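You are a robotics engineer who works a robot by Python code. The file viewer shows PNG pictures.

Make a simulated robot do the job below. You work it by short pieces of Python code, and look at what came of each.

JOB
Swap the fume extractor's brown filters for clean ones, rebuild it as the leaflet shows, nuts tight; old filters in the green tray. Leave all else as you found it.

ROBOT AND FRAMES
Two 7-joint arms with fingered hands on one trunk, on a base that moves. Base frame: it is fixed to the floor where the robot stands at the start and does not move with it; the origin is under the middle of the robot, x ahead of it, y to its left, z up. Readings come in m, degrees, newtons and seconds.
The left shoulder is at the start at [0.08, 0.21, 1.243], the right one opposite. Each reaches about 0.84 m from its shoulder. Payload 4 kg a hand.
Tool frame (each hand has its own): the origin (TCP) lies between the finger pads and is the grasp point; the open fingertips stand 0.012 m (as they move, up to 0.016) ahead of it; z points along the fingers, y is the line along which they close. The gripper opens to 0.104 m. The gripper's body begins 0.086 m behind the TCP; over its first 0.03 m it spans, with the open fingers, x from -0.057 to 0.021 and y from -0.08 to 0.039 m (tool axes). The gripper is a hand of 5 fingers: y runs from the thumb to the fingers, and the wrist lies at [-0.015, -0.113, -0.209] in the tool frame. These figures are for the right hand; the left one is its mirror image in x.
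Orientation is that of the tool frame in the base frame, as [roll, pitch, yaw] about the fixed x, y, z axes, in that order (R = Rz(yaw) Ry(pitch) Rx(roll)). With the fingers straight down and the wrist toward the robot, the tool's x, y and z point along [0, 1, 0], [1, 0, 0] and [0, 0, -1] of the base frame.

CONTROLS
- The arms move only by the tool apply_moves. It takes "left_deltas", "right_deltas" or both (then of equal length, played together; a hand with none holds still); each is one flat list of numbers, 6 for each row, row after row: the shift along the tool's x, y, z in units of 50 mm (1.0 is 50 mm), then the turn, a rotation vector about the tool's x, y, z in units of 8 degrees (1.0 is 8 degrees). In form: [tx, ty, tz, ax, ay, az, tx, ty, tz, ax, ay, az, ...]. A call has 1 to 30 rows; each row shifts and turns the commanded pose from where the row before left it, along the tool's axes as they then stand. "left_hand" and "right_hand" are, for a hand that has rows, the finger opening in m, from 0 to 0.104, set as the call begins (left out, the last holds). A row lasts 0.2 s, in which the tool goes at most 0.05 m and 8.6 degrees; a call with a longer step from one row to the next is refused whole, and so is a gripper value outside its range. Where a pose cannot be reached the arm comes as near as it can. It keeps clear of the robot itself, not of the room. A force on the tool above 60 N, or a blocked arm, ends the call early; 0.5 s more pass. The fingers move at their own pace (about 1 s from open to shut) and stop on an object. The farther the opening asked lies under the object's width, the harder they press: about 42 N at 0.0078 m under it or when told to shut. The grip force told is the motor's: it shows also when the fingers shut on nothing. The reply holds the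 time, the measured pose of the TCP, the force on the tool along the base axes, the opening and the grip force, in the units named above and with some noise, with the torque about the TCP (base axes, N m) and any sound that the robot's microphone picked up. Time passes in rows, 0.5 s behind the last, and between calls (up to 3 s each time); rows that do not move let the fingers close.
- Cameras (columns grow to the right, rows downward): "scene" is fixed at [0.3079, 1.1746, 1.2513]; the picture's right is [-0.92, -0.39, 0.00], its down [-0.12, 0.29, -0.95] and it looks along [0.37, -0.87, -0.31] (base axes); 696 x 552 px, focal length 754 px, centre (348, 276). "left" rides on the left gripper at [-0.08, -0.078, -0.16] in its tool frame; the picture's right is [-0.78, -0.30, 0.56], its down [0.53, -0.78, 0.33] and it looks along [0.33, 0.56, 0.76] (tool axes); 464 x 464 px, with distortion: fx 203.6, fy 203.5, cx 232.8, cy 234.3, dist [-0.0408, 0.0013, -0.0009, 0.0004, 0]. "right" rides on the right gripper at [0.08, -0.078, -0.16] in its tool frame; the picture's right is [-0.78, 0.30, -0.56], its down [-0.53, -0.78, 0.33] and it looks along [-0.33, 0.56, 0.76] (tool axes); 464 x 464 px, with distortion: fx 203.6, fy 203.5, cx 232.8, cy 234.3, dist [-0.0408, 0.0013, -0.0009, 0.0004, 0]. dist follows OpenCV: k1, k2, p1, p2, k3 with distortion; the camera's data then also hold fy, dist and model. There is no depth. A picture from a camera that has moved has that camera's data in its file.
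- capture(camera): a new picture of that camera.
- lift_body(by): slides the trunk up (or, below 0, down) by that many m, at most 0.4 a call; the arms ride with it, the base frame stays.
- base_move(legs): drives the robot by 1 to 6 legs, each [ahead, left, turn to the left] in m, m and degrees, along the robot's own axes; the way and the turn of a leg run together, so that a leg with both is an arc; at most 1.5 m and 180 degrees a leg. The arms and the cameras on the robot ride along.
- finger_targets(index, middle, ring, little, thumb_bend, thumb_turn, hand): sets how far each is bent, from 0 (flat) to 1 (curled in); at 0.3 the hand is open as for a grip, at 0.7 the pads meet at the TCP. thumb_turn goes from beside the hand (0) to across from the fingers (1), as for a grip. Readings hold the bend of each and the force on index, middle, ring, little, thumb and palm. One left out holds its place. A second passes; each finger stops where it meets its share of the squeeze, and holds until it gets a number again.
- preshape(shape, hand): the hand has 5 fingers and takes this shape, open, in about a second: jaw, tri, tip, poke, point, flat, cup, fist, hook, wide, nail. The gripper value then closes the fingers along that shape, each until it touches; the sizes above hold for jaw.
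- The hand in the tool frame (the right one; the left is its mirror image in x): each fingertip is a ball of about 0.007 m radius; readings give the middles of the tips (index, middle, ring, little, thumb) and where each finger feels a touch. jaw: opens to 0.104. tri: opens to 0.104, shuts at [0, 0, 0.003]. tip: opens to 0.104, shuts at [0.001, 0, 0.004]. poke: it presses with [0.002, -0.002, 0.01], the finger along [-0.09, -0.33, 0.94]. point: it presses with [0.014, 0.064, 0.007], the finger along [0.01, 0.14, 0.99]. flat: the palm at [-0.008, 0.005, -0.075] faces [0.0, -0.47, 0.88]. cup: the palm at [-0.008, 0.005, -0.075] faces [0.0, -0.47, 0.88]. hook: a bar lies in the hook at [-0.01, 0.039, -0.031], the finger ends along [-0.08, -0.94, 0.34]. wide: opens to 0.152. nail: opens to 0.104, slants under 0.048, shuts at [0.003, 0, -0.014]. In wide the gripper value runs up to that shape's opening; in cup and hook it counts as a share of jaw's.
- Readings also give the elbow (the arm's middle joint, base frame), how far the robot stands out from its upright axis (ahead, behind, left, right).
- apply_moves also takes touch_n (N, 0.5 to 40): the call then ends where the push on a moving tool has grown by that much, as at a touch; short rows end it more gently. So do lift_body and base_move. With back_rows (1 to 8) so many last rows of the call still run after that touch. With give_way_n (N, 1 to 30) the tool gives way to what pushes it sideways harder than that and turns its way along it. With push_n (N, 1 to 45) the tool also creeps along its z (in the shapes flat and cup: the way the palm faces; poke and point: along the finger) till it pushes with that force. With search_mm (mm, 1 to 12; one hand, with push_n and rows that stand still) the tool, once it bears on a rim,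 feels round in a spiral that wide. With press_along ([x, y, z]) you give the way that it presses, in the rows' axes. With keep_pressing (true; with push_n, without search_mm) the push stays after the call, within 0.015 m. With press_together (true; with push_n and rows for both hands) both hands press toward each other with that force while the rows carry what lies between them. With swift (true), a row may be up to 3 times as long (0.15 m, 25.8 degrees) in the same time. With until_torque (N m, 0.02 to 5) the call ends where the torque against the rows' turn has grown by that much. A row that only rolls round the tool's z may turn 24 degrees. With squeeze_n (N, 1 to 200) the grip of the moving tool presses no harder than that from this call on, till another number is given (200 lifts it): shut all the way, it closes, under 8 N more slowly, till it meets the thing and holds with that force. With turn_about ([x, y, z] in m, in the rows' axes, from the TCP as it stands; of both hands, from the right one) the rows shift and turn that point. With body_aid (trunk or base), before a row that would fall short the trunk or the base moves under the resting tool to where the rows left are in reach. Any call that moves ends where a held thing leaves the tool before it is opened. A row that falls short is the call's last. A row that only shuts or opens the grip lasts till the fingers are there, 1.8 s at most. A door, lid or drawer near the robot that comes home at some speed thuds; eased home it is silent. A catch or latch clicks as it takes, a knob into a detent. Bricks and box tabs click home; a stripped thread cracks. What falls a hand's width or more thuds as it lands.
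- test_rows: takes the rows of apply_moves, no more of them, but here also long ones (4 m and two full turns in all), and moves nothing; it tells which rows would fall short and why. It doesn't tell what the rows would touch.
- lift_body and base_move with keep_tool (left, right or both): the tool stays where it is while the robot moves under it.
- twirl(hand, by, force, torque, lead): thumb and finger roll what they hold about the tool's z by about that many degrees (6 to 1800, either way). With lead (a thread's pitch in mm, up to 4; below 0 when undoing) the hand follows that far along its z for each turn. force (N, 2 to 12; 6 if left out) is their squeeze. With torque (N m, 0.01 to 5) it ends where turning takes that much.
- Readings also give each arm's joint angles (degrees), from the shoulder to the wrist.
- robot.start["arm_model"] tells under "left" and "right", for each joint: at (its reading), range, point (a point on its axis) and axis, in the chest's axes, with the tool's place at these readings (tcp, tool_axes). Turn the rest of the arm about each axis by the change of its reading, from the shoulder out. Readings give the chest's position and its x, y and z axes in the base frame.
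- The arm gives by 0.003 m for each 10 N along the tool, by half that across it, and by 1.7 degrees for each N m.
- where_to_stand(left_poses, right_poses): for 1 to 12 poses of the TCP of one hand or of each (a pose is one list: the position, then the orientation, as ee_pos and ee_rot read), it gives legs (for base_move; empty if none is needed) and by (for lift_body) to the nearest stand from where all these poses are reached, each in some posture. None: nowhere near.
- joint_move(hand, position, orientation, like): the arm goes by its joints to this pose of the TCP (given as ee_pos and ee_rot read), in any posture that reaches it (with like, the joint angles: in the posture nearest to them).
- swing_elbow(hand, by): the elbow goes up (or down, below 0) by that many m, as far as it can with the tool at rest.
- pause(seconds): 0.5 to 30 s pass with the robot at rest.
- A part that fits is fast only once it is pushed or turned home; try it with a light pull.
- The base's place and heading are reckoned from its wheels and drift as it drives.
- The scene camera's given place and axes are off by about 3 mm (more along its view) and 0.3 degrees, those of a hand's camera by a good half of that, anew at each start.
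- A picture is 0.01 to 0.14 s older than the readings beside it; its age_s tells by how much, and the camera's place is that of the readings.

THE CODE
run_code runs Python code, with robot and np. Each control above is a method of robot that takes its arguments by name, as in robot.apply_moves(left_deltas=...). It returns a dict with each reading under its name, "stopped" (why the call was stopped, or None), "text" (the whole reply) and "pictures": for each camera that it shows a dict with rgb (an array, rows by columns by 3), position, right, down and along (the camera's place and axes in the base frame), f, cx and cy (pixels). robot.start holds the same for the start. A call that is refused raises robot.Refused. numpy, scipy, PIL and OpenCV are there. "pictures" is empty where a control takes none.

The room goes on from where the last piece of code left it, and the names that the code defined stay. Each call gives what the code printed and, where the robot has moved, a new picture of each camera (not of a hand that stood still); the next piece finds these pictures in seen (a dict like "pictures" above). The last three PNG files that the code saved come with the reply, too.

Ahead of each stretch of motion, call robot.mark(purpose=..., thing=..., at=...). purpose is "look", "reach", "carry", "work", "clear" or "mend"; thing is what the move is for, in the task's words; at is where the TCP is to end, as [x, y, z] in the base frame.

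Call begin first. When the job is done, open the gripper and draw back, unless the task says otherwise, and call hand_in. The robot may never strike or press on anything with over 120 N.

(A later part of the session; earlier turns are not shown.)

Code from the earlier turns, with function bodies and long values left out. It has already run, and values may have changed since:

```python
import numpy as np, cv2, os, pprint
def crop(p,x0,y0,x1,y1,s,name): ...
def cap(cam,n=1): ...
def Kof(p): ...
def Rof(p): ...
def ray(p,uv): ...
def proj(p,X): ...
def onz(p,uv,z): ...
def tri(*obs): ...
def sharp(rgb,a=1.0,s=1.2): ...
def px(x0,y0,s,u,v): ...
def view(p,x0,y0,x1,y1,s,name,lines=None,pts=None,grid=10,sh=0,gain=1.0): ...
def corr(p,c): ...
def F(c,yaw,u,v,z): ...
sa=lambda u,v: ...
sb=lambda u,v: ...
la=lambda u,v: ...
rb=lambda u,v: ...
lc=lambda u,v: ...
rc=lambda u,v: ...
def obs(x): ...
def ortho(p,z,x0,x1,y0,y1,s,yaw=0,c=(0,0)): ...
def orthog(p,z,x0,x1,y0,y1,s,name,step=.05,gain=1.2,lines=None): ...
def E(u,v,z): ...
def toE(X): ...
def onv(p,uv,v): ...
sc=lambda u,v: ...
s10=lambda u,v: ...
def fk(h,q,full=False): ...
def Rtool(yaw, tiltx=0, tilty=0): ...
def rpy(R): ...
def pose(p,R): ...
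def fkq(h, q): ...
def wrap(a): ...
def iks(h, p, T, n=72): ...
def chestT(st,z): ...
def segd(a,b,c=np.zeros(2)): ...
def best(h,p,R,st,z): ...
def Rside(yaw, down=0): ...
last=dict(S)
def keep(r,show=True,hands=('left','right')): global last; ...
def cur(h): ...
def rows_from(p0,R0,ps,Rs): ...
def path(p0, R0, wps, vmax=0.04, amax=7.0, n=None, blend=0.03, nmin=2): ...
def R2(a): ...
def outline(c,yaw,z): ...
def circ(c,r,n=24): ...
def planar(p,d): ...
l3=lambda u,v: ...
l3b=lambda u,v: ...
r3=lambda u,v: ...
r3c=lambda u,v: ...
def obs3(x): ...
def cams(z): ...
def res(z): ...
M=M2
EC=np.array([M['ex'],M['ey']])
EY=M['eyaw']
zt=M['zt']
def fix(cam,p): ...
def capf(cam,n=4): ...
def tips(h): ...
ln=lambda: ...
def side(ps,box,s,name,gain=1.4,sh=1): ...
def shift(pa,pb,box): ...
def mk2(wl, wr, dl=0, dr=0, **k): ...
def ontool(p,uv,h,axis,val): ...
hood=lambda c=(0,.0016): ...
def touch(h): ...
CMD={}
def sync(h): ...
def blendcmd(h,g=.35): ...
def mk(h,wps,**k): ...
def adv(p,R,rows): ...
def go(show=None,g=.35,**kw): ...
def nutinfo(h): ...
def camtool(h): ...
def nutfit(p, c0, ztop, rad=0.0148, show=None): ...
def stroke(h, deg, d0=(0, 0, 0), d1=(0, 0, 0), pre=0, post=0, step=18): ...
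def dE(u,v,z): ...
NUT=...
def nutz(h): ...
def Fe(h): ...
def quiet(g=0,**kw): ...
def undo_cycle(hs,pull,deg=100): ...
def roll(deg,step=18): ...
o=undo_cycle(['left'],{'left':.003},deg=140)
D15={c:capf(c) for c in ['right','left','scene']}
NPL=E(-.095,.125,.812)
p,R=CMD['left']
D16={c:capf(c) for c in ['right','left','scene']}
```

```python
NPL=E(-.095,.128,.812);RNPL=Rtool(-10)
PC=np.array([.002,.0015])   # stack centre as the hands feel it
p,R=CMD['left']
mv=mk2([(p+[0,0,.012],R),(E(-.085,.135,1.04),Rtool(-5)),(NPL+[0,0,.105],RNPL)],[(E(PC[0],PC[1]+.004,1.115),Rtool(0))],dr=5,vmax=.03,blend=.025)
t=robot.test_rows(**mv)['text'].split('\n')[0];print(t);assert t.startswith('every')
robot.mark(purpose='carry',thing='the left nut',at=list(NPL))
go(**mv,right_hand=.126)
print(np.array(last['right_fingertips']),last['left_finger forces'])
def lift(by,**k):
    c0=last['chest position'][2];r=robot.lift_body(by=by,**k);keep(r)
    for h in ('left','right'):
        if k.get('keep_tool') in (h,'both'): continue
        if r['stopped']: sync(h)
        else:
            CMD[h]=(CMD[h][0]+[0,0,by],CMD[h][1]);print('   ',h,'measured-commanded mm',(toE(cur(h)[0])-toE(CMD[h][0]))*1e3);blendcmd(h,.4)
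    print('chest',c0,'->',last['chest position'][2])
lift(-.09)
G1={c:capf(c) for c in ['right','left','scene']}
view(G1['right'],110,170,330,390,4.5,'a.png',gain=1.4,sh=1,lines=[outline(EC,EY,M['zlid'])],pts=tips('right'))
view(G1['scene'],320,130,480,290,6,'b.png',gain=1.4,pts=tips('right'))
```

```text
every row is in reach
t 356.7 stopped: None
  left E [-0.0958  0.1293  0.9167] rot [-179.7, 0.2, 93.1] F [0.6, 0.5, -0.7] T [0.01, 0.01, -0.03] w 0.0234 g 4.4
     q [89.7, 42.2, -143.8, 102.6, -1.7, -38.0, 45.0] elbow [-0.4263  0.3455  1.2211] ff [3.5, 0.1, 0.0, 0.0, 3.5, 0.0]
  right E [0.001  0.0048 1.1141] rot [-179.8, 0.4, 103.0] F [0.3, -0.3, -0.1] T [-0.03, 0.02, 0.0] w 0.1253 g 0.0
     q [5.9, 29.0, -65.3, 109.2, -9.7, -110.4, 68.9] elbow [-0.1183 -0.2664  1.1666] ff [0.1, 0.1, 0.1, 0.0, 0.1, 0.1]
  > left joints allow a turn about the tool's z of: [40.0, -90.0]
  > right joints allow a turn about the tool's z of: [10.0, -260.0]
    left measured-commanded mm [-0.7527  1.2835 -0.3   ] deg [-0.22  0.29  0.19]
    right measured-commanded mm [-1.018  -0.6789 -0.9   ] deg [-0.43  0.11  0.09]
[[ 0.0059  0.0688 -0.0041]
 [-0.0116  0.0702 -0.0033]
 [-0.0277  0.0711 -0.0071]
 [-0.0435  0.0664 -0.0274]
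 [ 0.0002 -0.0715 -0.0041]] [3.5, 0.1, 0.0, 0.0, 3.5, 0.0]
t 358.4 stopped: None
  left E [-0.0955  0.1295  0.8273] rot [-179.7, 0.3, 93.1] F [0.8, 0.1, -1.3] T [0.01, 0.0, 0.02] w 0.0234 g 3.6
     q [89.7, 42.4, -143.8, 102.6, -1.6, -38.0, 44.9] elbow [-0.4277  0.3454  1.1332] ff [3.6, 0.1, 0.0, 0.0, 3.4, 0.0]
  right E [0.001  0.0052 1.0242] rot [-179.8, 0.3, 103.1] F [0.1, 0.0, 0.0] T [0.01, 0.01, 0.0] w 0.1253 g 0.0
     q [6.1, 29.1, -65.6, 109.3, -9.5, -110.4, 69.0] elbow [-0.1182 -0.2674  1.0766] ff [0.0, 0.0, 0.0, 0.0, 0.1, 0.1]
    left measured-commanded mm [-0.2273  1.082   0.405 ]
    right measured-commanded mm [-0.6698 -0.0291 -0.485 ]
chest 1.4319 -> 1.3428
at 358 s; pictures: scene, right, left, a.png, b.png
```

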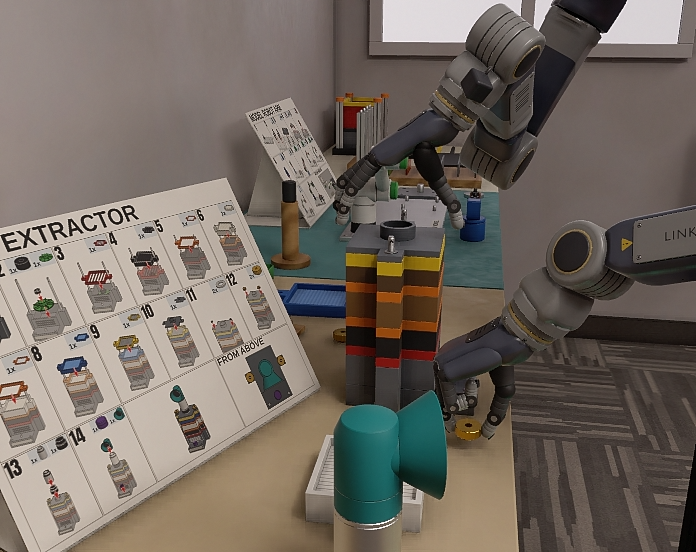

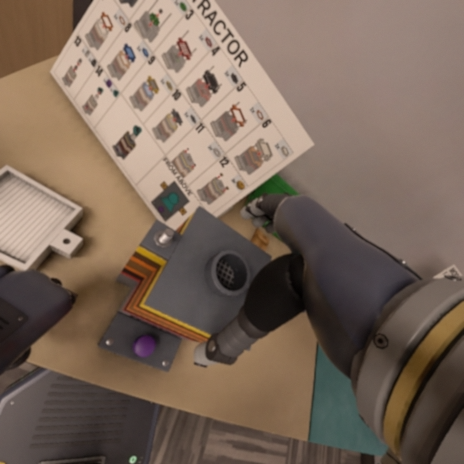

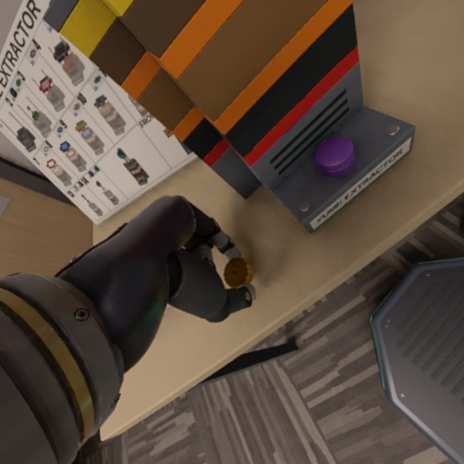

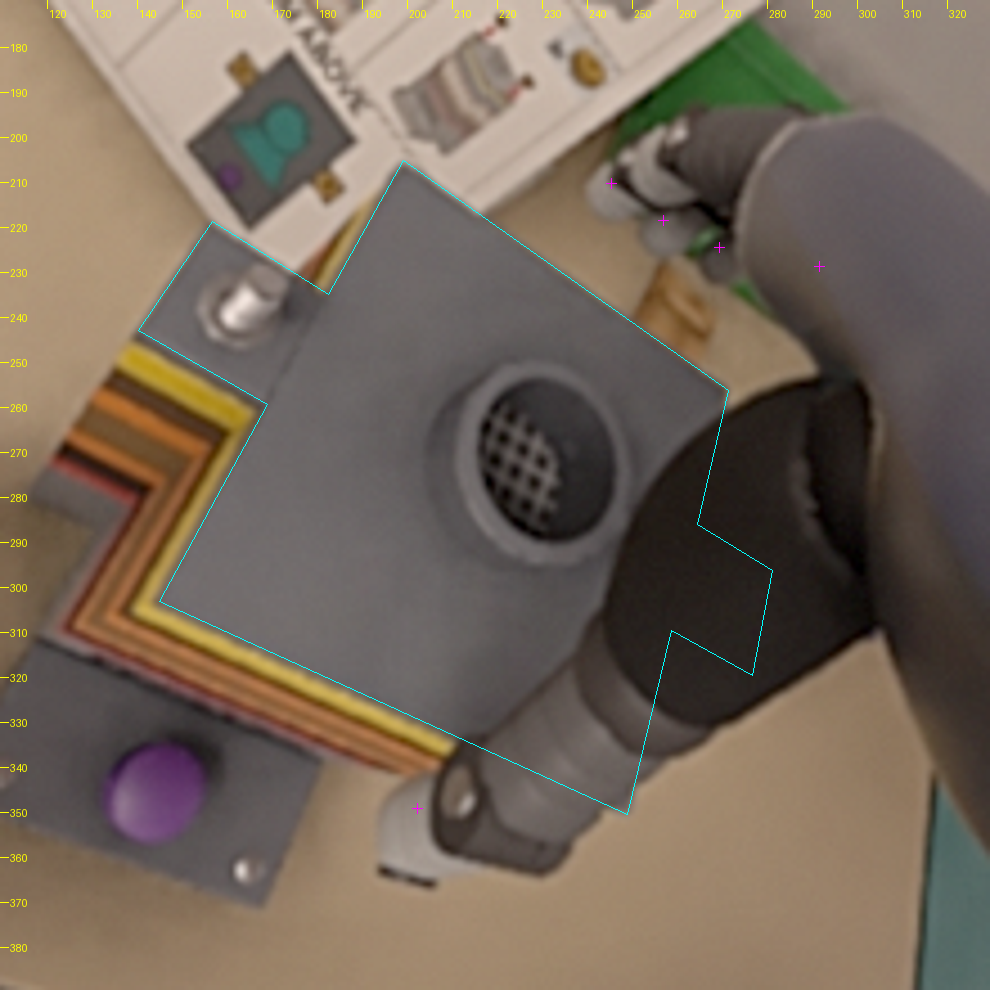

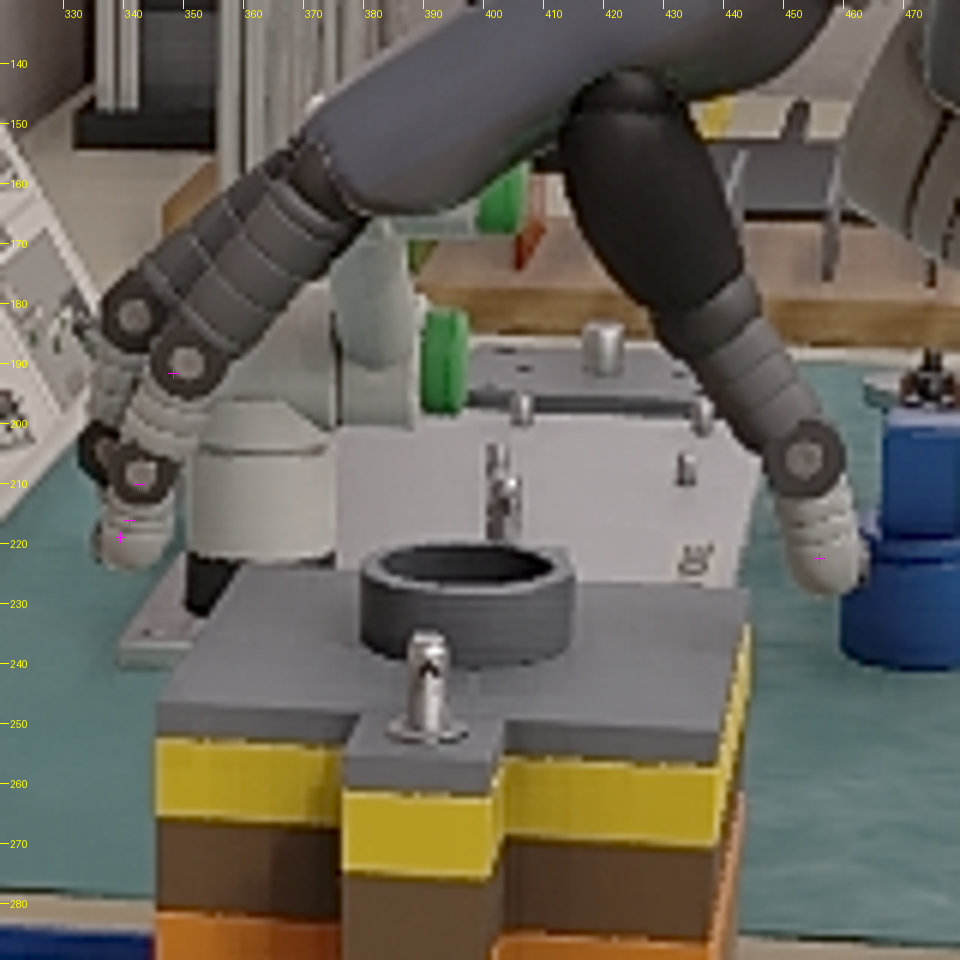

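```python
go(left_deltas=mk('left',[(NPL-[0,0,.006],RNPL)],vmax=.004),touch_n=2)
NPL_pose=cur('left')
LW=E(-.14,.26,1.07);RLW=Rtool(-32)
p,R=CMD['left']
PG=E(PC[0]-.0005,PC[1]+.003,.9965)
rl=[0.]*12+mk('left',[(p+[0,0,.07],R),(LW,RLW)],vmax=.04,blend=.025)
rr=mk('right',[(PG,Rtool(0))],vmax=.008);rr+=[0.]*(len(rl)-len(rr))
t=robot.test_rows(left_deltas=rl,right_deltas=rr)['text'].split('\n');print(t[0],t[-1])
print(robot.test_rows(right_deltas=mk('right',[(PG+[0,0,.06],Rtool(0))],vmax=.01))['text'].split('\n')[0])
```

```text
t 360.2 stopped: stopped in row 7 (left hand): the force on the tool changed by as much as was asked; the commanded pose now lies on the row's line, as far along as the tool got
  left E [-0.0962  0.1293  0.8123] rot [179.7, 0.2, 93.2] F [-0.1, -0.5, -0.2] T [-0.01, -0.01, 0.02] w 0.0248 g 5.1
     q [90.7, 40.7, -145.0, 99.6, -4.1, -35.6, 45.8] elbow [-0.4294  0.3369  1.1244] ff [4.9, 0.0, 0.0, 0.1, 4.9, 0.0]
  > left joints allow a turn about the tool's z of: [40.0, -90.0]
  > stopped in row 7 (left hand): the force on the tool changed by as much as was asked; the commanded pose now lies on the row's line, as far along as the tool got
left hand would fall short: row 10 (row 10: the arm would meet the robot's body; short by 0.019 m and 2.0 degrees; another posture of the arm reaches the last pose; with body_aid the robot looks for a place from which the rows are in reach) right fingertips at the last pose, as now bent (base frame): [[0.662, 0.345, 1.0], [0.666, 0.328, 0.999], [0.67, 0.313, 1.003], [0.671, 0.296, 1.023], [0.526, 0.308, 1.001]]
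every row is in reach
at 360 s; pictures: scene, left
```

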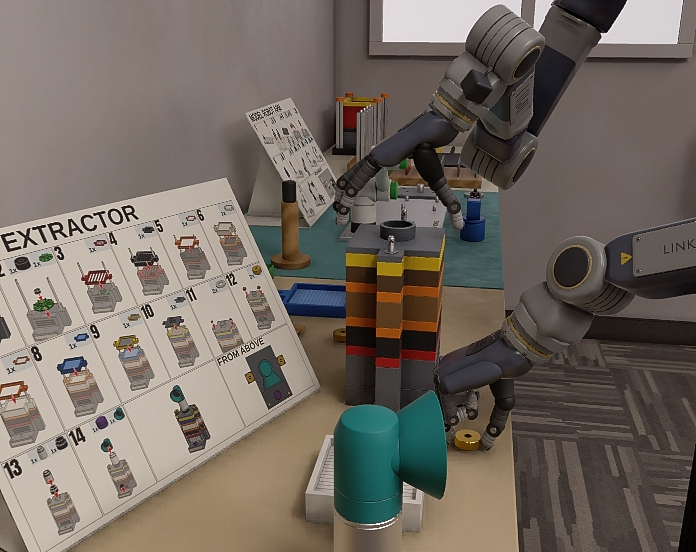

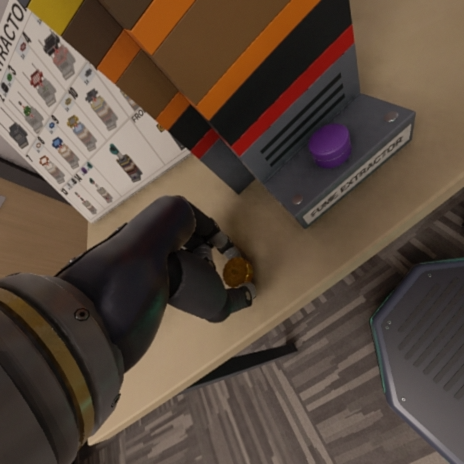

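```python
p,R=CMD['left']
for c,yw in [((-.24,.25,.93),-20),((-.24,.30,.93),-35),((-.23,.32,.95),-45),((-.22,.35,.95),-45),((-.15,.27,1.04),-40),((-.13,.26,1.07),-45)]:
    rl=mk('left',[(p+[0,0,.06],R),(E(*c),Rtool(yw))],vmax=.04,blend=.025)
    print(c,yw,robot.test_rows(left_deltas=rl)['text'].split('\n')[0][:200])
```

```text
(-0.24, 0.25, 0.93) -20 left hand would fall short: row 6, 7, 8 (row 6: joint 1, 3 at its end (1 is at the shoulder); short by 0.023 m and 1.0 degrees; another posture of the arm reaches the last pose; with body_aid the robo
(-0.24, 0.3, 0.93) -35 every row is in reach
(-0.23, 0.32, 0.95) -45 left hand would fall short: row 7 (row 7: joint 3 at its end (1 is at the shoulder); short by 0.019 m and 3.0 degrees; another posture of the arm reaches the last pose; with body_aid the robot looks f
(-0.22, 0.35, 0.95) -45 left hand would fall short: row 7 (row 7: joint 3 at its end (1 is at the shoulder); short by 0.027 m and 3.0 degrees; another posture of the arm reaches the last pose; with body_aid the robot looks f
(-0.15, 0.27, 1.04) -40 left hand would fall short: row 7 (row 7: the arm would meet the robot's body; short by 0.019 m and 2.0 degrees; another posture of the arm reaches the last pose; with body_aid the robot looks for a p
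(-0.13, 0.26, 1.07) -45 every row is in reach
at 360 s; pictures: scene
```

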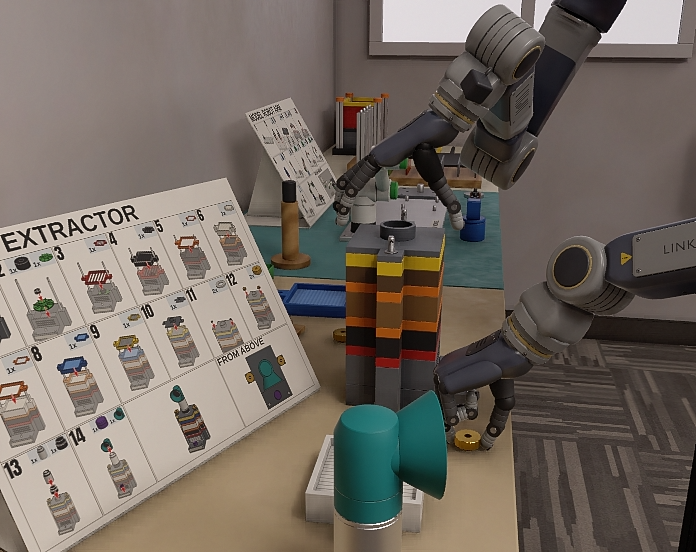

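```python
LW=E(-.24,.30,.93);RLW=Rtool(-35)
p,R=CMD['left']
rl=[0.]*12+mk('left',[(p+[0,0,.06],R),(LW,RLW)],vmax=.04,blend=.025)
rr=mk('right',[(PG,Rtool(0))],vmax=.008);rr+=[0.]*(len(rl)-len(rr))
robot.mark(purpose='reach',thing='the yellow frame with the lid',at=list(PG))
go(left_deltas=rl,right_deltas=rr,left_hand=.045)
go(right_deltas=[0.]*24,right_hand=.098,squeeze_n=18,g=0)
def gripinfo(h):
    print(touch(h));print(np.array(last[h+'_fingertips']).round(4).tolist());print('Fmean E',Fe(h).round(2),'w',last[h+'_gripper_width'],'g',last[h+'_grasp_force'],last[h+'_finger forces'])
gripinfo('right')
G2={c:capf(c) for c in ['right','left','scene']}
view(G2['right'],110,170,330,390,4.5,'a.png',gain=1.4,sh=1,lines=[outline(EC,EY,M['zlid'])],pts=tips('right'))
view(G2['scene'],320,150,480,310,6,'b.png',gain=1.4,pts=tips('right'))
```

```text
t 363.4 stopped: None
  left E [-0.2387  0.2991  0.9323] rot [-179.7, -0.4, 67.7] F [-0.2, -0.2, 1.1] T [0.0, 0.0, 0.04] w 0.0431 g 0.0
     q [106.4, 90.9, -142.7, 110.4, 131.2, -22.0, -92.7] elbow [-0.5282  0.395   1.3633] ff [0.1, 0.0, 0.0, 0.0, 0.0, 0.0]
  right E [0.0015 0.0053 0.9977] rot [-179.8, 0.4, 103.0] F [0.1, 0.4, -0.5] T [-0.01, 0.0, 0.02] w 0.1253 g 0.0
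     q [9.6, 24.7, -68.6, 106.8, -12.7, -104.8, 69.0] elbow [-0.1399 -0.2773  1.0685] ff [0.1, 0.1, 0.0, 0.0, 0.0, 0.0]
  > left joints allow a turn about the tool's z of: [210.0, -10.0]
  > right joints allow a turn about the tool's z of: [20.0, -260.0]
    left measured-commanded mm [ 1.2834 -0.8766  2.3   ] deg [ 0.48  0.13 -0.21]
    right measured-commanded mm [0.0059 0.8165 1.2   ] deg [-0.43  0.11  0.09]
t 365.1 stopped: None
  right E [0.0022 0.0044 1.002 ] rot [180.0, -0.2, 102.9] F [0.9, 0.8, 11.1] T [-0.15, 0.36, 0.05] w 0.1006 g 14.2
     q [9.5, 25.2, -68.1, 107.5, -12.2, -105.1, 68.8] elbow [-0.1371 -0.2755  1.0678] ff [5.1, 1.8, 0.2, 0.1, 9.7, 0.1]
  > right joints allow a turn about the tool's z of: [20.0, -260.0]
    right measured-commanded mm [ 0.7247 -0.3527  5.08  ] deg [ 0.35  0.01 -0.04]
right_touch: [[0.0061, 0.0564, -0.0061], [-0.0108, 0.0543, 0.0033], -, -, [0.001, -0.0543, -0.006]]
[[0.0058, 0.0589, 0.0013], [-0.0106, 0.0572, 0.0033], [-0.0283, 0.0592, -0.0008], [-0.0431, 0.0499, -0.0159], [0.0007, -0.0608, 0.0002]]
Fmean E [1.26 0.05 3.97] w 0.1006 g 14.2 [5.1, 1.8, 0.2, 0.1, 9.7, 0.1]
at 365 s; pictures: scene, right, left, a.png, b.png
```

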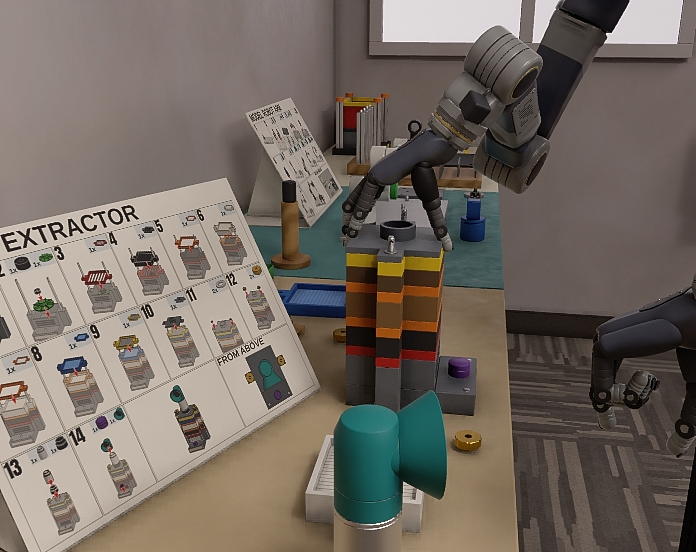

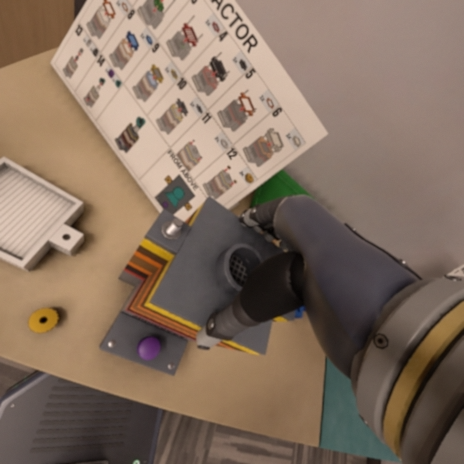

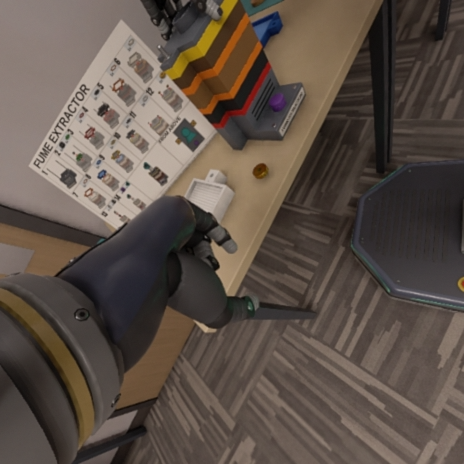

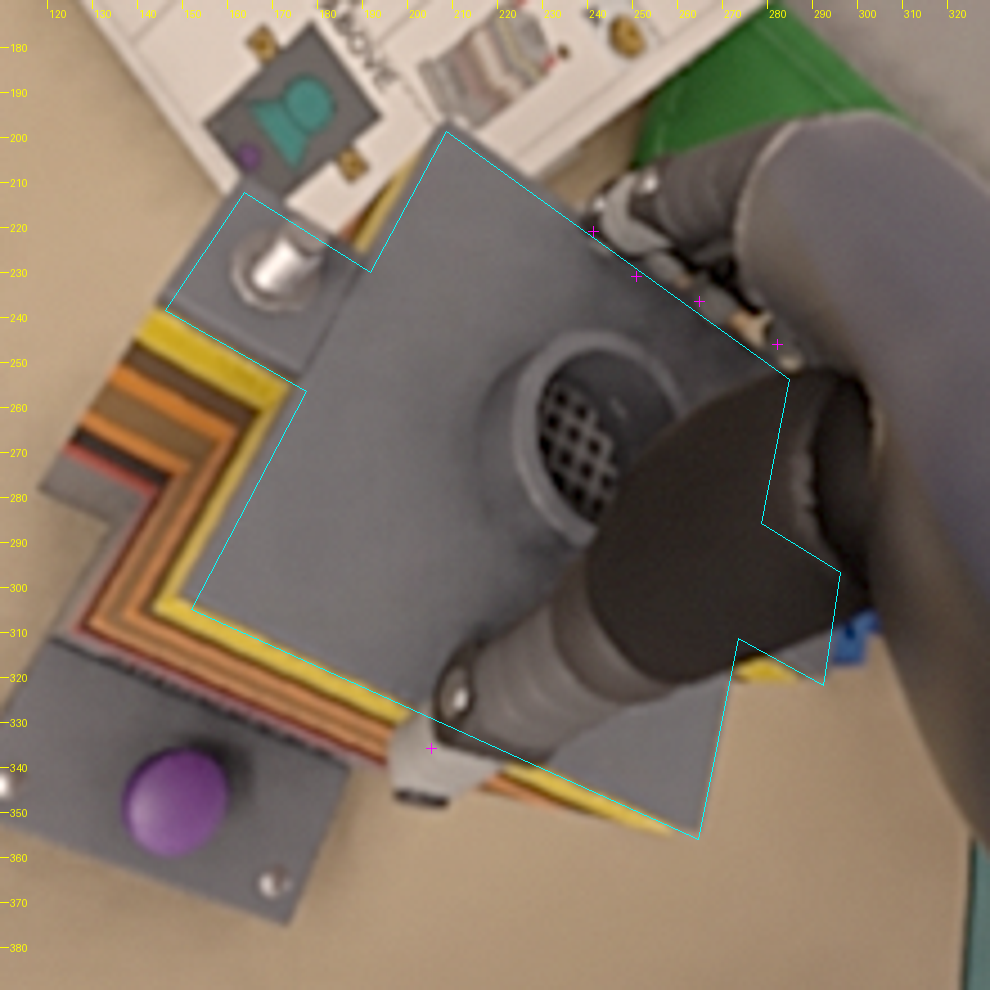

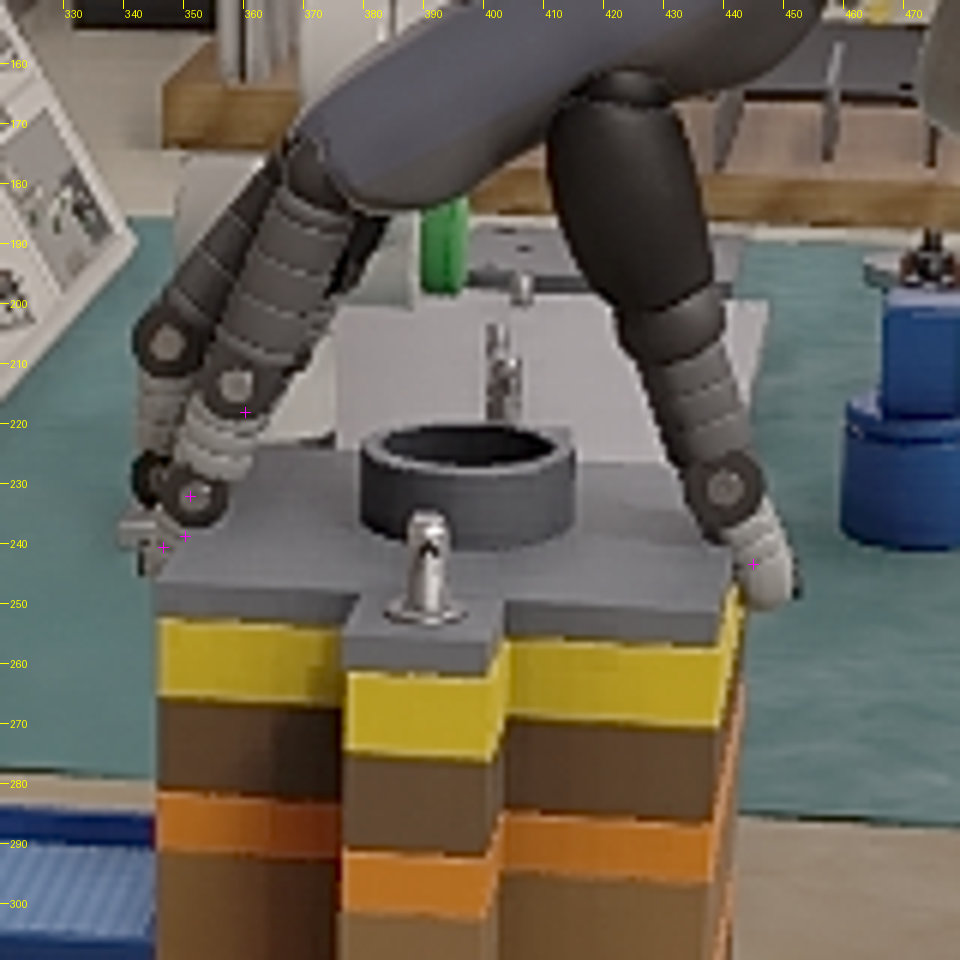

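```python
p=G1['scene'];g=lambda u,v:px(320,130,6,u,v)
for n,uv_,v in [('spigot front bottom',(462,664),.02),('front top',(462,590),.02),('far top',(472,543),-.02),('left',(360,575),0),('right',(577,575),0),('rod top',(429,634),.069),('lid ear top',(420,762),.083),('yellow top',(420,792),.083),('washer L',(388,728),.069),('washer R',(468,732),.069)]:
    print(n,onv(p,g(*uv_),v))
side([G1['scene'],G2['scene']],(335,205,455,280),5,'a.png',sh=0)
```

```text
spigot front bottom [-0.0012  0.02    1.0073]
front top [-0.0009  0.02    1.0225]
far top [ 0.0016 -0.02    1.0222]
left [0.0223 0.     1.0195]
right [-0.022   0.      1.0215]
rod top [-0.0001  0.069   1.0264]
lid ear top [-0.0006  0.083   1.0054]
yellow top [-0.0007  0.083   0.9995]
washer L [0.0073 0.069  1.0076]
washer R [-0.008   0.069   1.0076]
at 365 s; pictures: a.png
```

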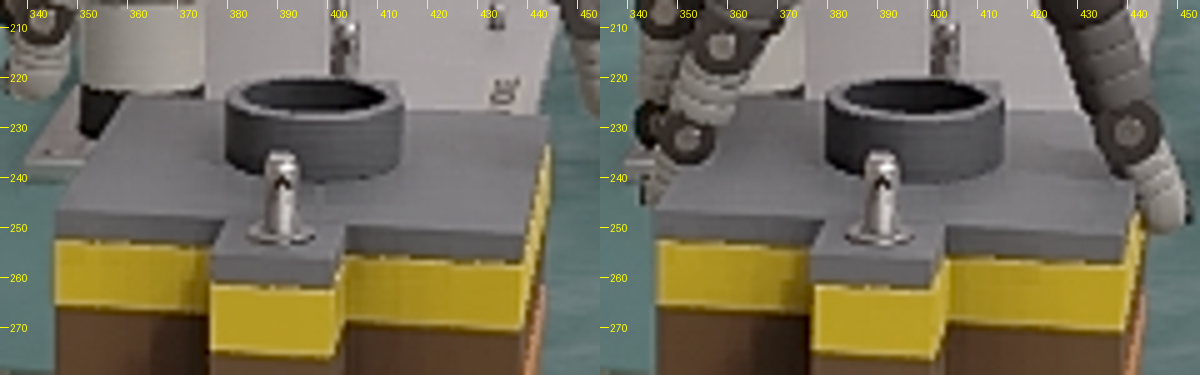

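```python
LG=E(.002,.0022,1.0203)
robot.mark(purpose='mend',thing='the lid, by its spigot',at=list(LG))
go(right_deltas=[0.]*6+mk('right',[(LG+[0,0,.003],Rtool(0))],vmax=.01),right_hand=.118)
go(right_deltas=[0.]*12+mk('right',[(LG,Rtool(0))],vmax=.003)+[0.]*24,right_hand=.035,squeeze_n=16,g=0)
gripinfo('right')
G3={c:capf(c) for c in ['right','scene']}
view(G3['right'],110,170,330,390,4.5,'a.png',gain=1.4,sh=1,lines=[outline(EC,EY,M['zlid'])],pts=tips('right'))
view(G3['scene'],330,160,460,290,7,'b.png',gain=1.4,pts=tips('right'))
```

```text
t 367.6 stopped: stopped in row 1 (right hand): the force on the tool passed its limit at 72 N (the readings are from after the stop); the commanded pose is now the measured one
  right E [0.0055 0.0067 1.0147] rot [-179.6, -0.9, 103.1] F [0.9, 0.7, 1.6] T [-0.01, 0.05, 0.0] w 0.1018 g 0.0
     q [8.1, 27.0, -66.0, 108.6, -10.4, -106.9, 68.4] elbow [-0.1317 -0.2726  1.0704] ff [1.1, 0.4, 0.0, 0.0, 0.6, 0.0]
  > right joints allow a turn about the tool's z of: [10.0, -260.0]
  > stops so far: 1, the hardest at 72 N
  > stopped in row 1 (right hand): the force on the tool passed its limit at 72 N (the readings are from after the stop); the commanded pose is now the measured one
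t 370.3 stopped: None
  right E [-0.0022  0.0038  1.0173] rot [179.8, -0.2, 103.1] F [-3.4, -0.3, 2.6] T [0.0, -0.02, -0.01] w 0.0402 g 16.3
     q [7.7, 27.0, -66.4, 109.7, -11.1, -108.7, 68.3] elbow [-0.1293 -0.2721  1.0748] ff [7.4, 2.9, 0.0, 0.0, 13.5, 0.1]
  > right joints allow a turn about the tool's z of: [10.0, -260.0]
  > stops so far: 1, the hardest at 72 N
    right measured-commanded mm [-4.2246  1.6121 -3.    ] deg [ 0.24 -0.15  0.19]
right_touch: [[0.0059, 0.0263, 0.005], [-0.0099, 0.0241, 0.0028], -, -, [-0.0005, -0.017, 0.0015]]
[[0.006, 0.0293, 0.004], [-0.0113, 0.0291, 0.0028], [-0.0271, 0.0359, -0.0001], [-0.0426, 0.0281, -0.0117], [0.0008, -0.0204, 0.0013]]
Fmean E [-3.46  0.28  2.34] w 0.0402 g 16.3 [7.4, 2.9, 0.0, 0.0, 13.5, 0.1]
at 370 s; hardest force stop 72 N; pictures: scene, right, a.png, b.png
```

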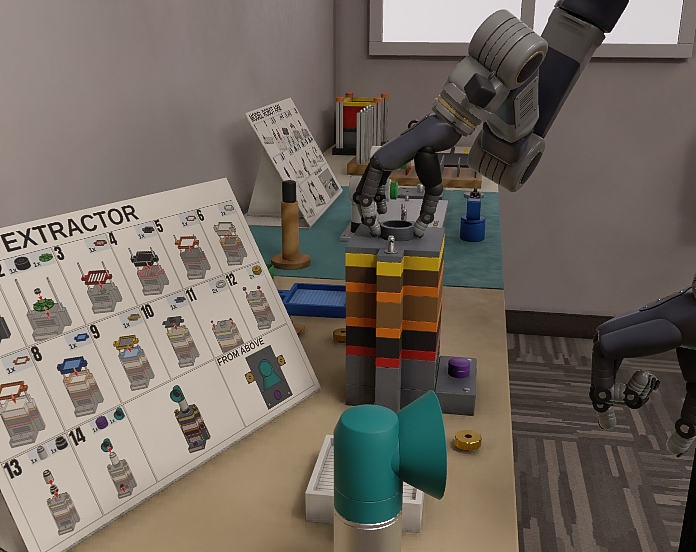

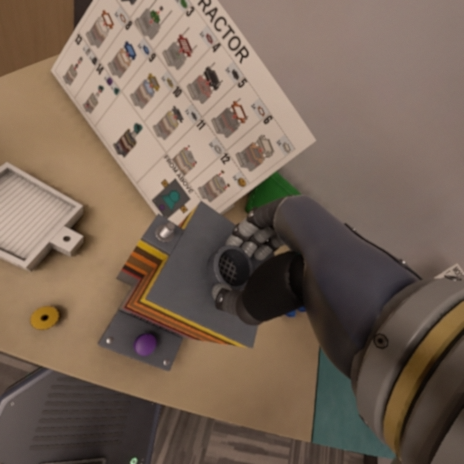

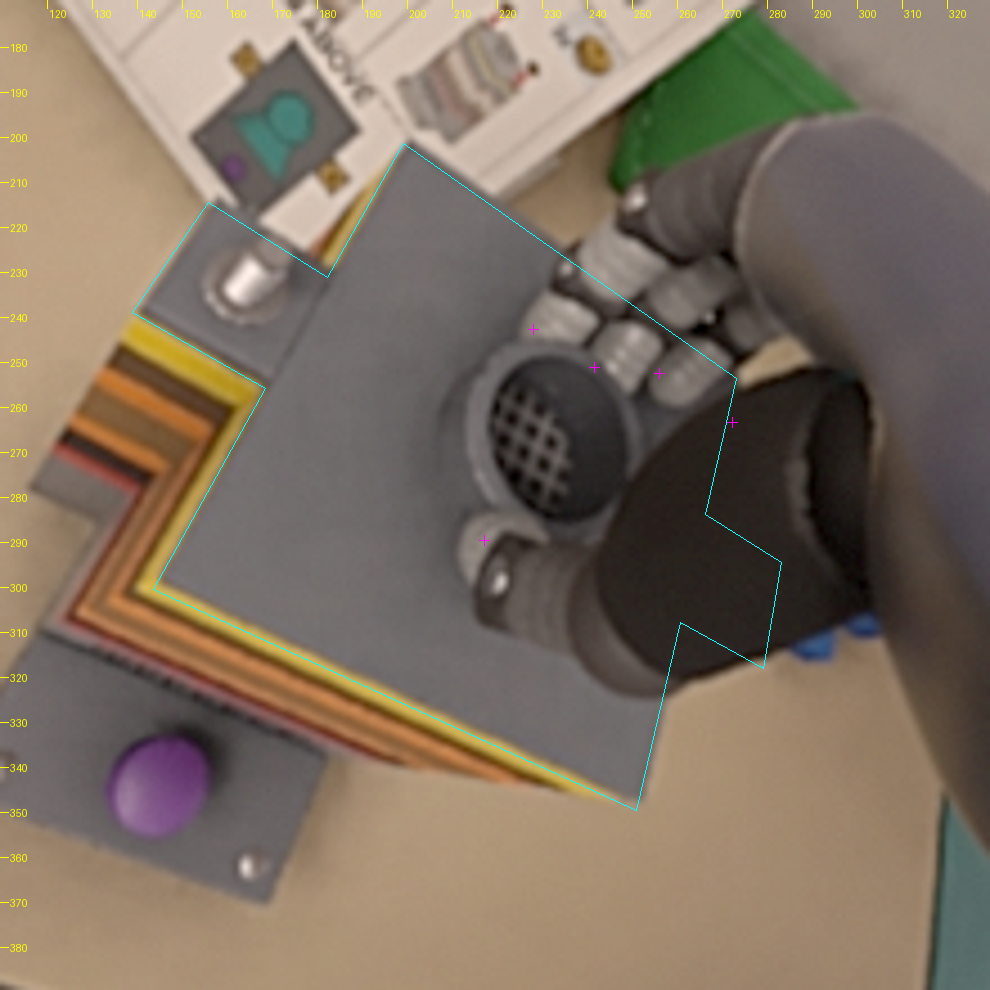

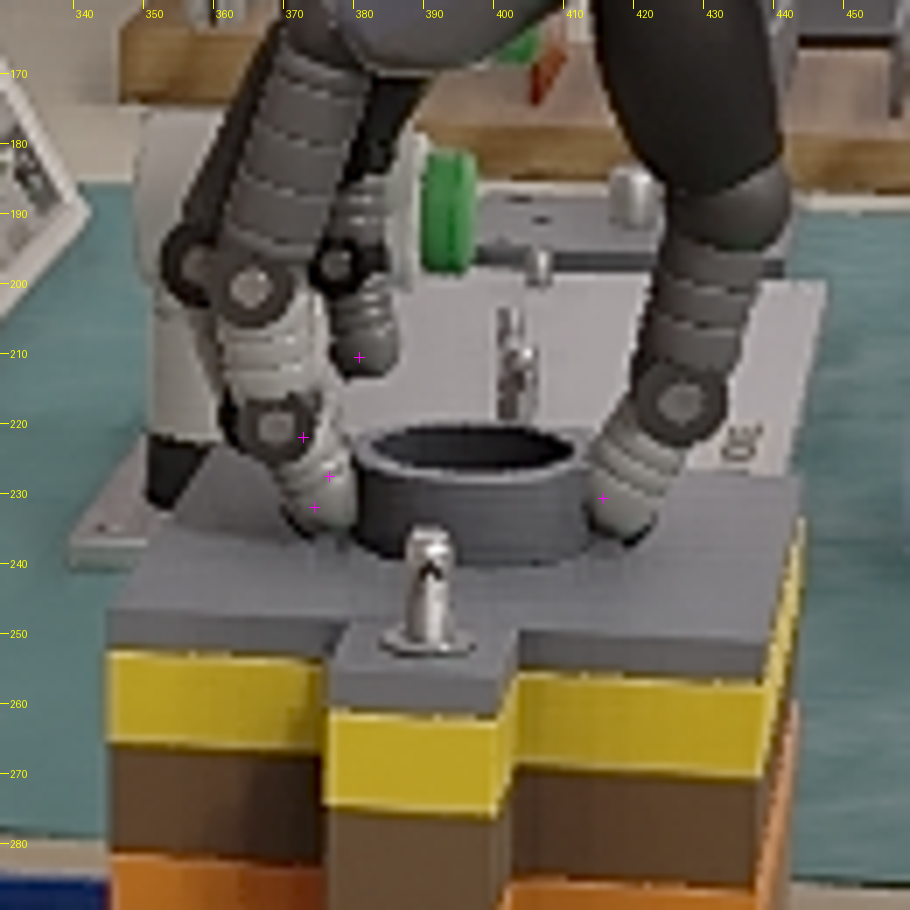

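```python
robot.mark(purpose='carry',thing='the lid with its washers',at=list(E(-.02,-.335,.822)))
p,R=CMD['right']
go(right_deltas=mk('right',[(p+dE(-.0013,0,.001),R),(p+dE(-.0013,0,.005),R)],vmax=.0015,blend=.0005)+[0.]*18,touch_n=8,g=0)
gripinfo('right')
G4={c:capf(c) for c in ['right','scene']}
view(G4['right'],110,170,330,390,4.5,'a.png',gain=1.4,sh=1)
view(G4['scene'],330,190,460,290,8,'b.png',gain=1.4)
```

```text
t 372.3 stopped: None
  right E [-0.0018  0.0032  1.0232] rot [179.9, -0.1, 103.0] F [-3.8, 0.0, -2.1] T [-0.02, 0.06, 0.01] w 0.0384 g 16.1
     q [7.1, 27.5, -65.8, 110.2, -10.8, -109.8, 68.2] elbow [-0.1275 -0.2727  1.0717] ff [6.6, 3.6, 0.1, 0.0, 12.3, 0.0]
  > right joints allow a turn about the tool's z of: [10.0, -260.0]
  > stops so far: 1, the hardest at 72 N
    right measured-commanded mm [-2.4515  0.9906 -2.1   ] deg [ 0.12 -0.08  0.09]
right_touch: [[0.0049, 0.0249, 0.004], [-0.01, 0.025, 0.0029], -, -, [-0.0003, -0.017, 0.0016]]
[[0.006, 0.0297, 0.0044], [-0.0112, 0.0301, 0.004], [-0.0277, 0.0239, -0.0004], [-0.0426, 0.0281, -0.0117], [0.0008, -0.0204, 0.0013]]
Fmean E [-2.89  0.76 -2.06] w 0.0384 g 16.1 [6.6, 3.6, 0.1, 0.0, 12.3, 0.0]
at 372 s; pictures: scene, right, a.png, b.png
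```

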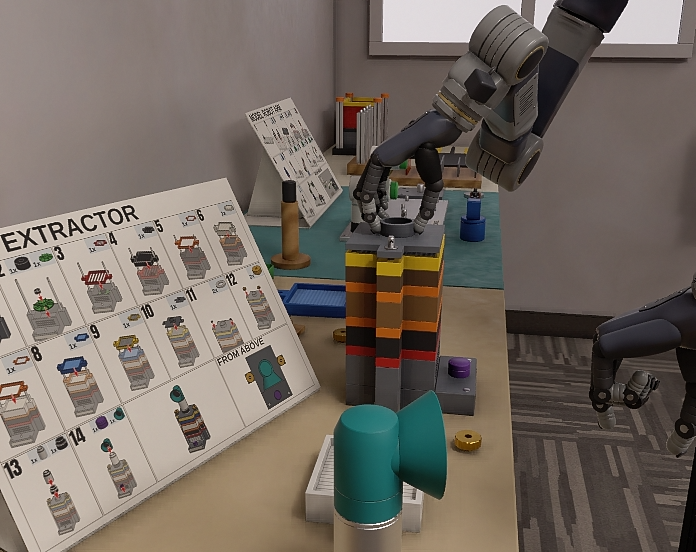

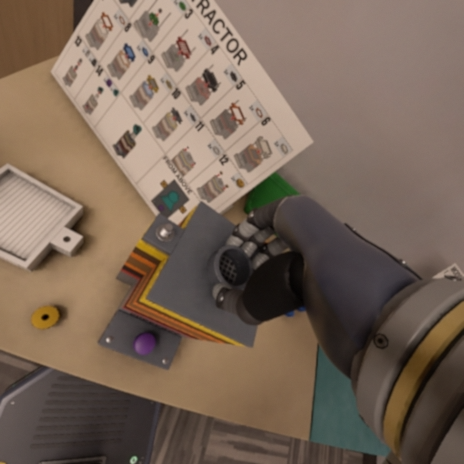

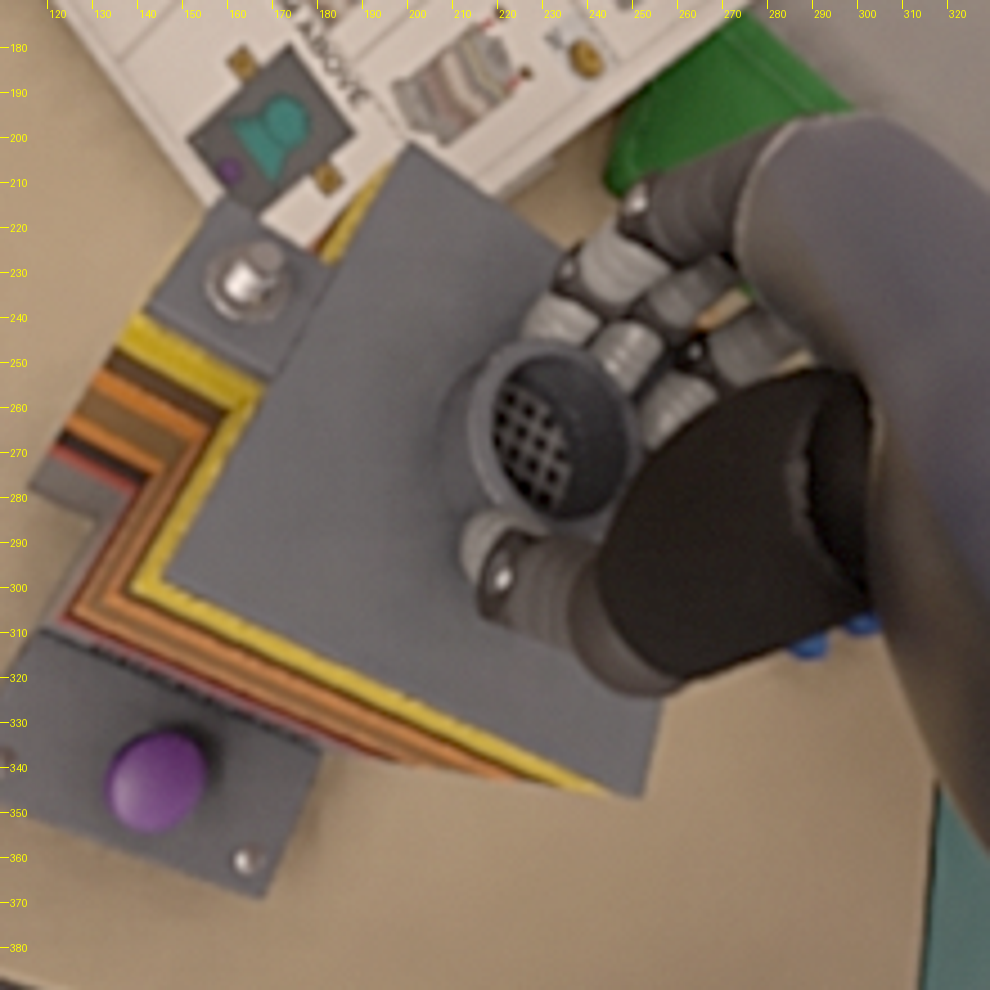

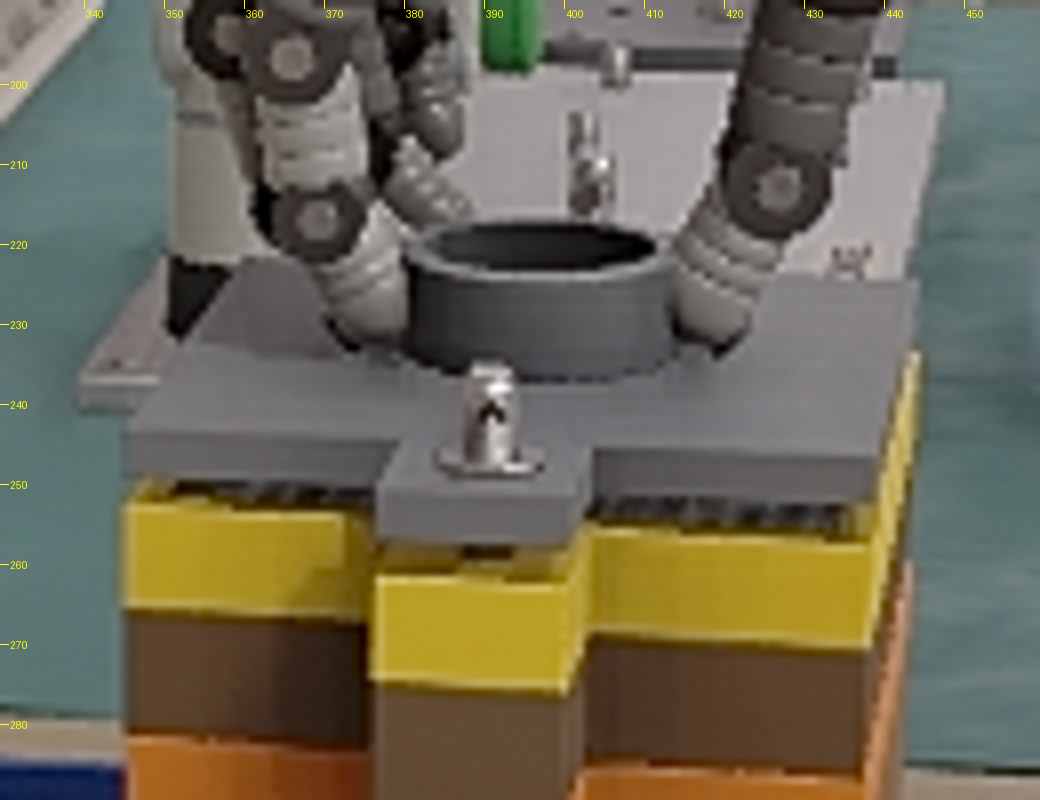

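```python
p,R=CMD['right']
go(right_deltas=mk('right',[(p+dE(-.0022,.0003,.005),R)],vmax=.0015)+[0.]*18,touch_n=8,g=0)
gripinfo('right')
```

```text
t 374.4 stopped: None
  right E [-0.0017  0.0026  1.0304] rot [179.9, -0.2, 102.8] F [-0.6, -0.3, -1.6] T [0.03, 0.04, -0.03] w 0.0394 g 11.1
     q [6.3, 28.3, -65.2, 110.8, -10.5, -111.0, 68.3] elbow [-0.124  -0.2695  1.075 ] ff [5.1, 3.4, 0.0, 0.1, 8.6, 0.0]
  > right joints allow a turn about the tool's z of: [10.0, -260.0]
  > stops so far: 1, the hardest at 72 N
    right measured-commanded mm [-0.1906  0.0611  0.1   ] deg [ 0.22 -0.05 -0.11]
right_touch: [[0.004, 0.026, 0.0042], [-0.0082, 0.0244, 0.004], -, -, [-0.0002, -0.016, 0.0025]]
[[0.006, 0.0297, 0.0044], [-0.0112, 0.0301, 0.004], [-0.0277, 0.0239, -0.0004], [-0.0426, 0.0281, -0.0117], [0.0008, -0.0204, 0.0013]]
Fmean E [-0.58 -0.09 -1.08] w 0.0394 g 11.1 [5.1, 3.4, 0.0, 0.1, 8.6, 0.0]
at 374 s; pictures: scene, right
```

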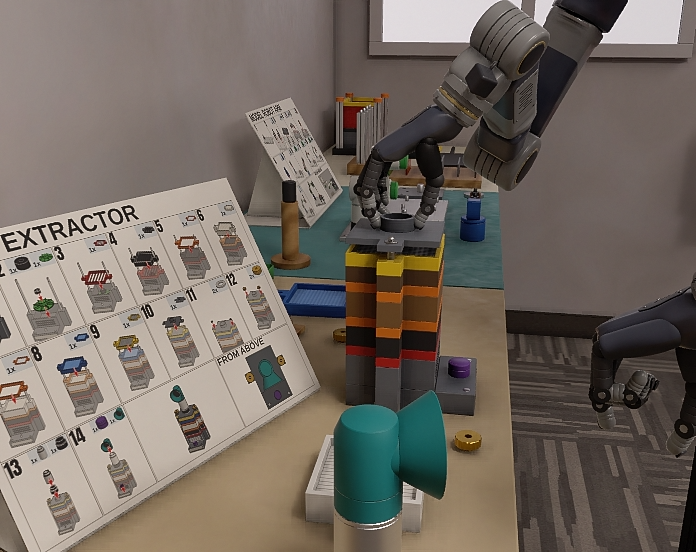

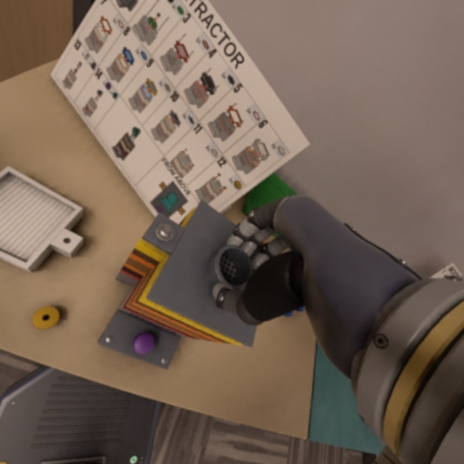

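```python
G5={c:capf(c) for c in ['right','scene']};LID_on=cur('right')
p,R=CMD['right']
go(right_deltas=mk('right',[(p+dE(-.0003,0,.022),R)],vmax=.004)+[0.]*12,touch_n=5)
gripinfo('right');LID_up=CMD['right']
G6={c:capf(c) for c in ['right','scene']}
side([G5['right'],G6['right']],(125,190,215,310),7,'a.png')
view(G6['scene'],330,170,460,280,8,'b.png',gain=1.4)
PA=E(-.02,-.335,1.0195-.999+zt);RPA=Rtool(30)
rows=mk('right',[(CMD['right'][0]+[0,0,.01],R),(E(-.01,-.20,1.06),Rtool(15)),(E(-.02,-.335,.93),RPA),(PA+[0,0,.008],RPA)],vmax=.022,blend=.03)
print(len(rows)/6,robot.test_rows(right_deltas=rows)['text'].split('\n')[0])
```

```text
t 376.9 stopped: None
  right E [-0.0037  0.0021  1.0522] rot [179.9, -0.2, 102.9] F [-0.4, 0.1, -1.5] T [-0.01, -0.04, 0.0] w 0.0374 g 14.2
     q [2.7, 30.7, -61.0, 112.3, -9.4, -115.0, 66.9] elbow [-0.1144 -0.2583  1.0802] ff [7.5, 4.7, 0.0, 0.0, 12.2, 0.1]
  > right joints allow a turn about the tool's z of: [0.0, -260.0]
  > stops so far: 1, the hardest at 72 N
    right measured-commanded mm [-1.9437 -0.3916 -0.1   ] deg [ 0.22 -0.05 -0.01]
right_touch: [[0.0046, 0.0256, 0.005], [-0.0104, 0.0249, 0.0044], -, -, [-0.0005, -0.0161, 0.0015]]
[[0.006, 0.0297, 0.0044], [-0.0112, 0.0301, 0.004], [-0.0277, 0.0239, -0.0004], [-0.0431, 0.0257, -0.0113], [0.001, -0.0188, 0.0021]]
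Fmean E [ 0.2   0.05 -0.91] w 0.0374 g 14.2 [7.5, 4.7, 0.0, 0.0, 12.2, 0.1]
25.0 every row is in reach
at 377 s; pictures: scene, right, a.png, b.png
```

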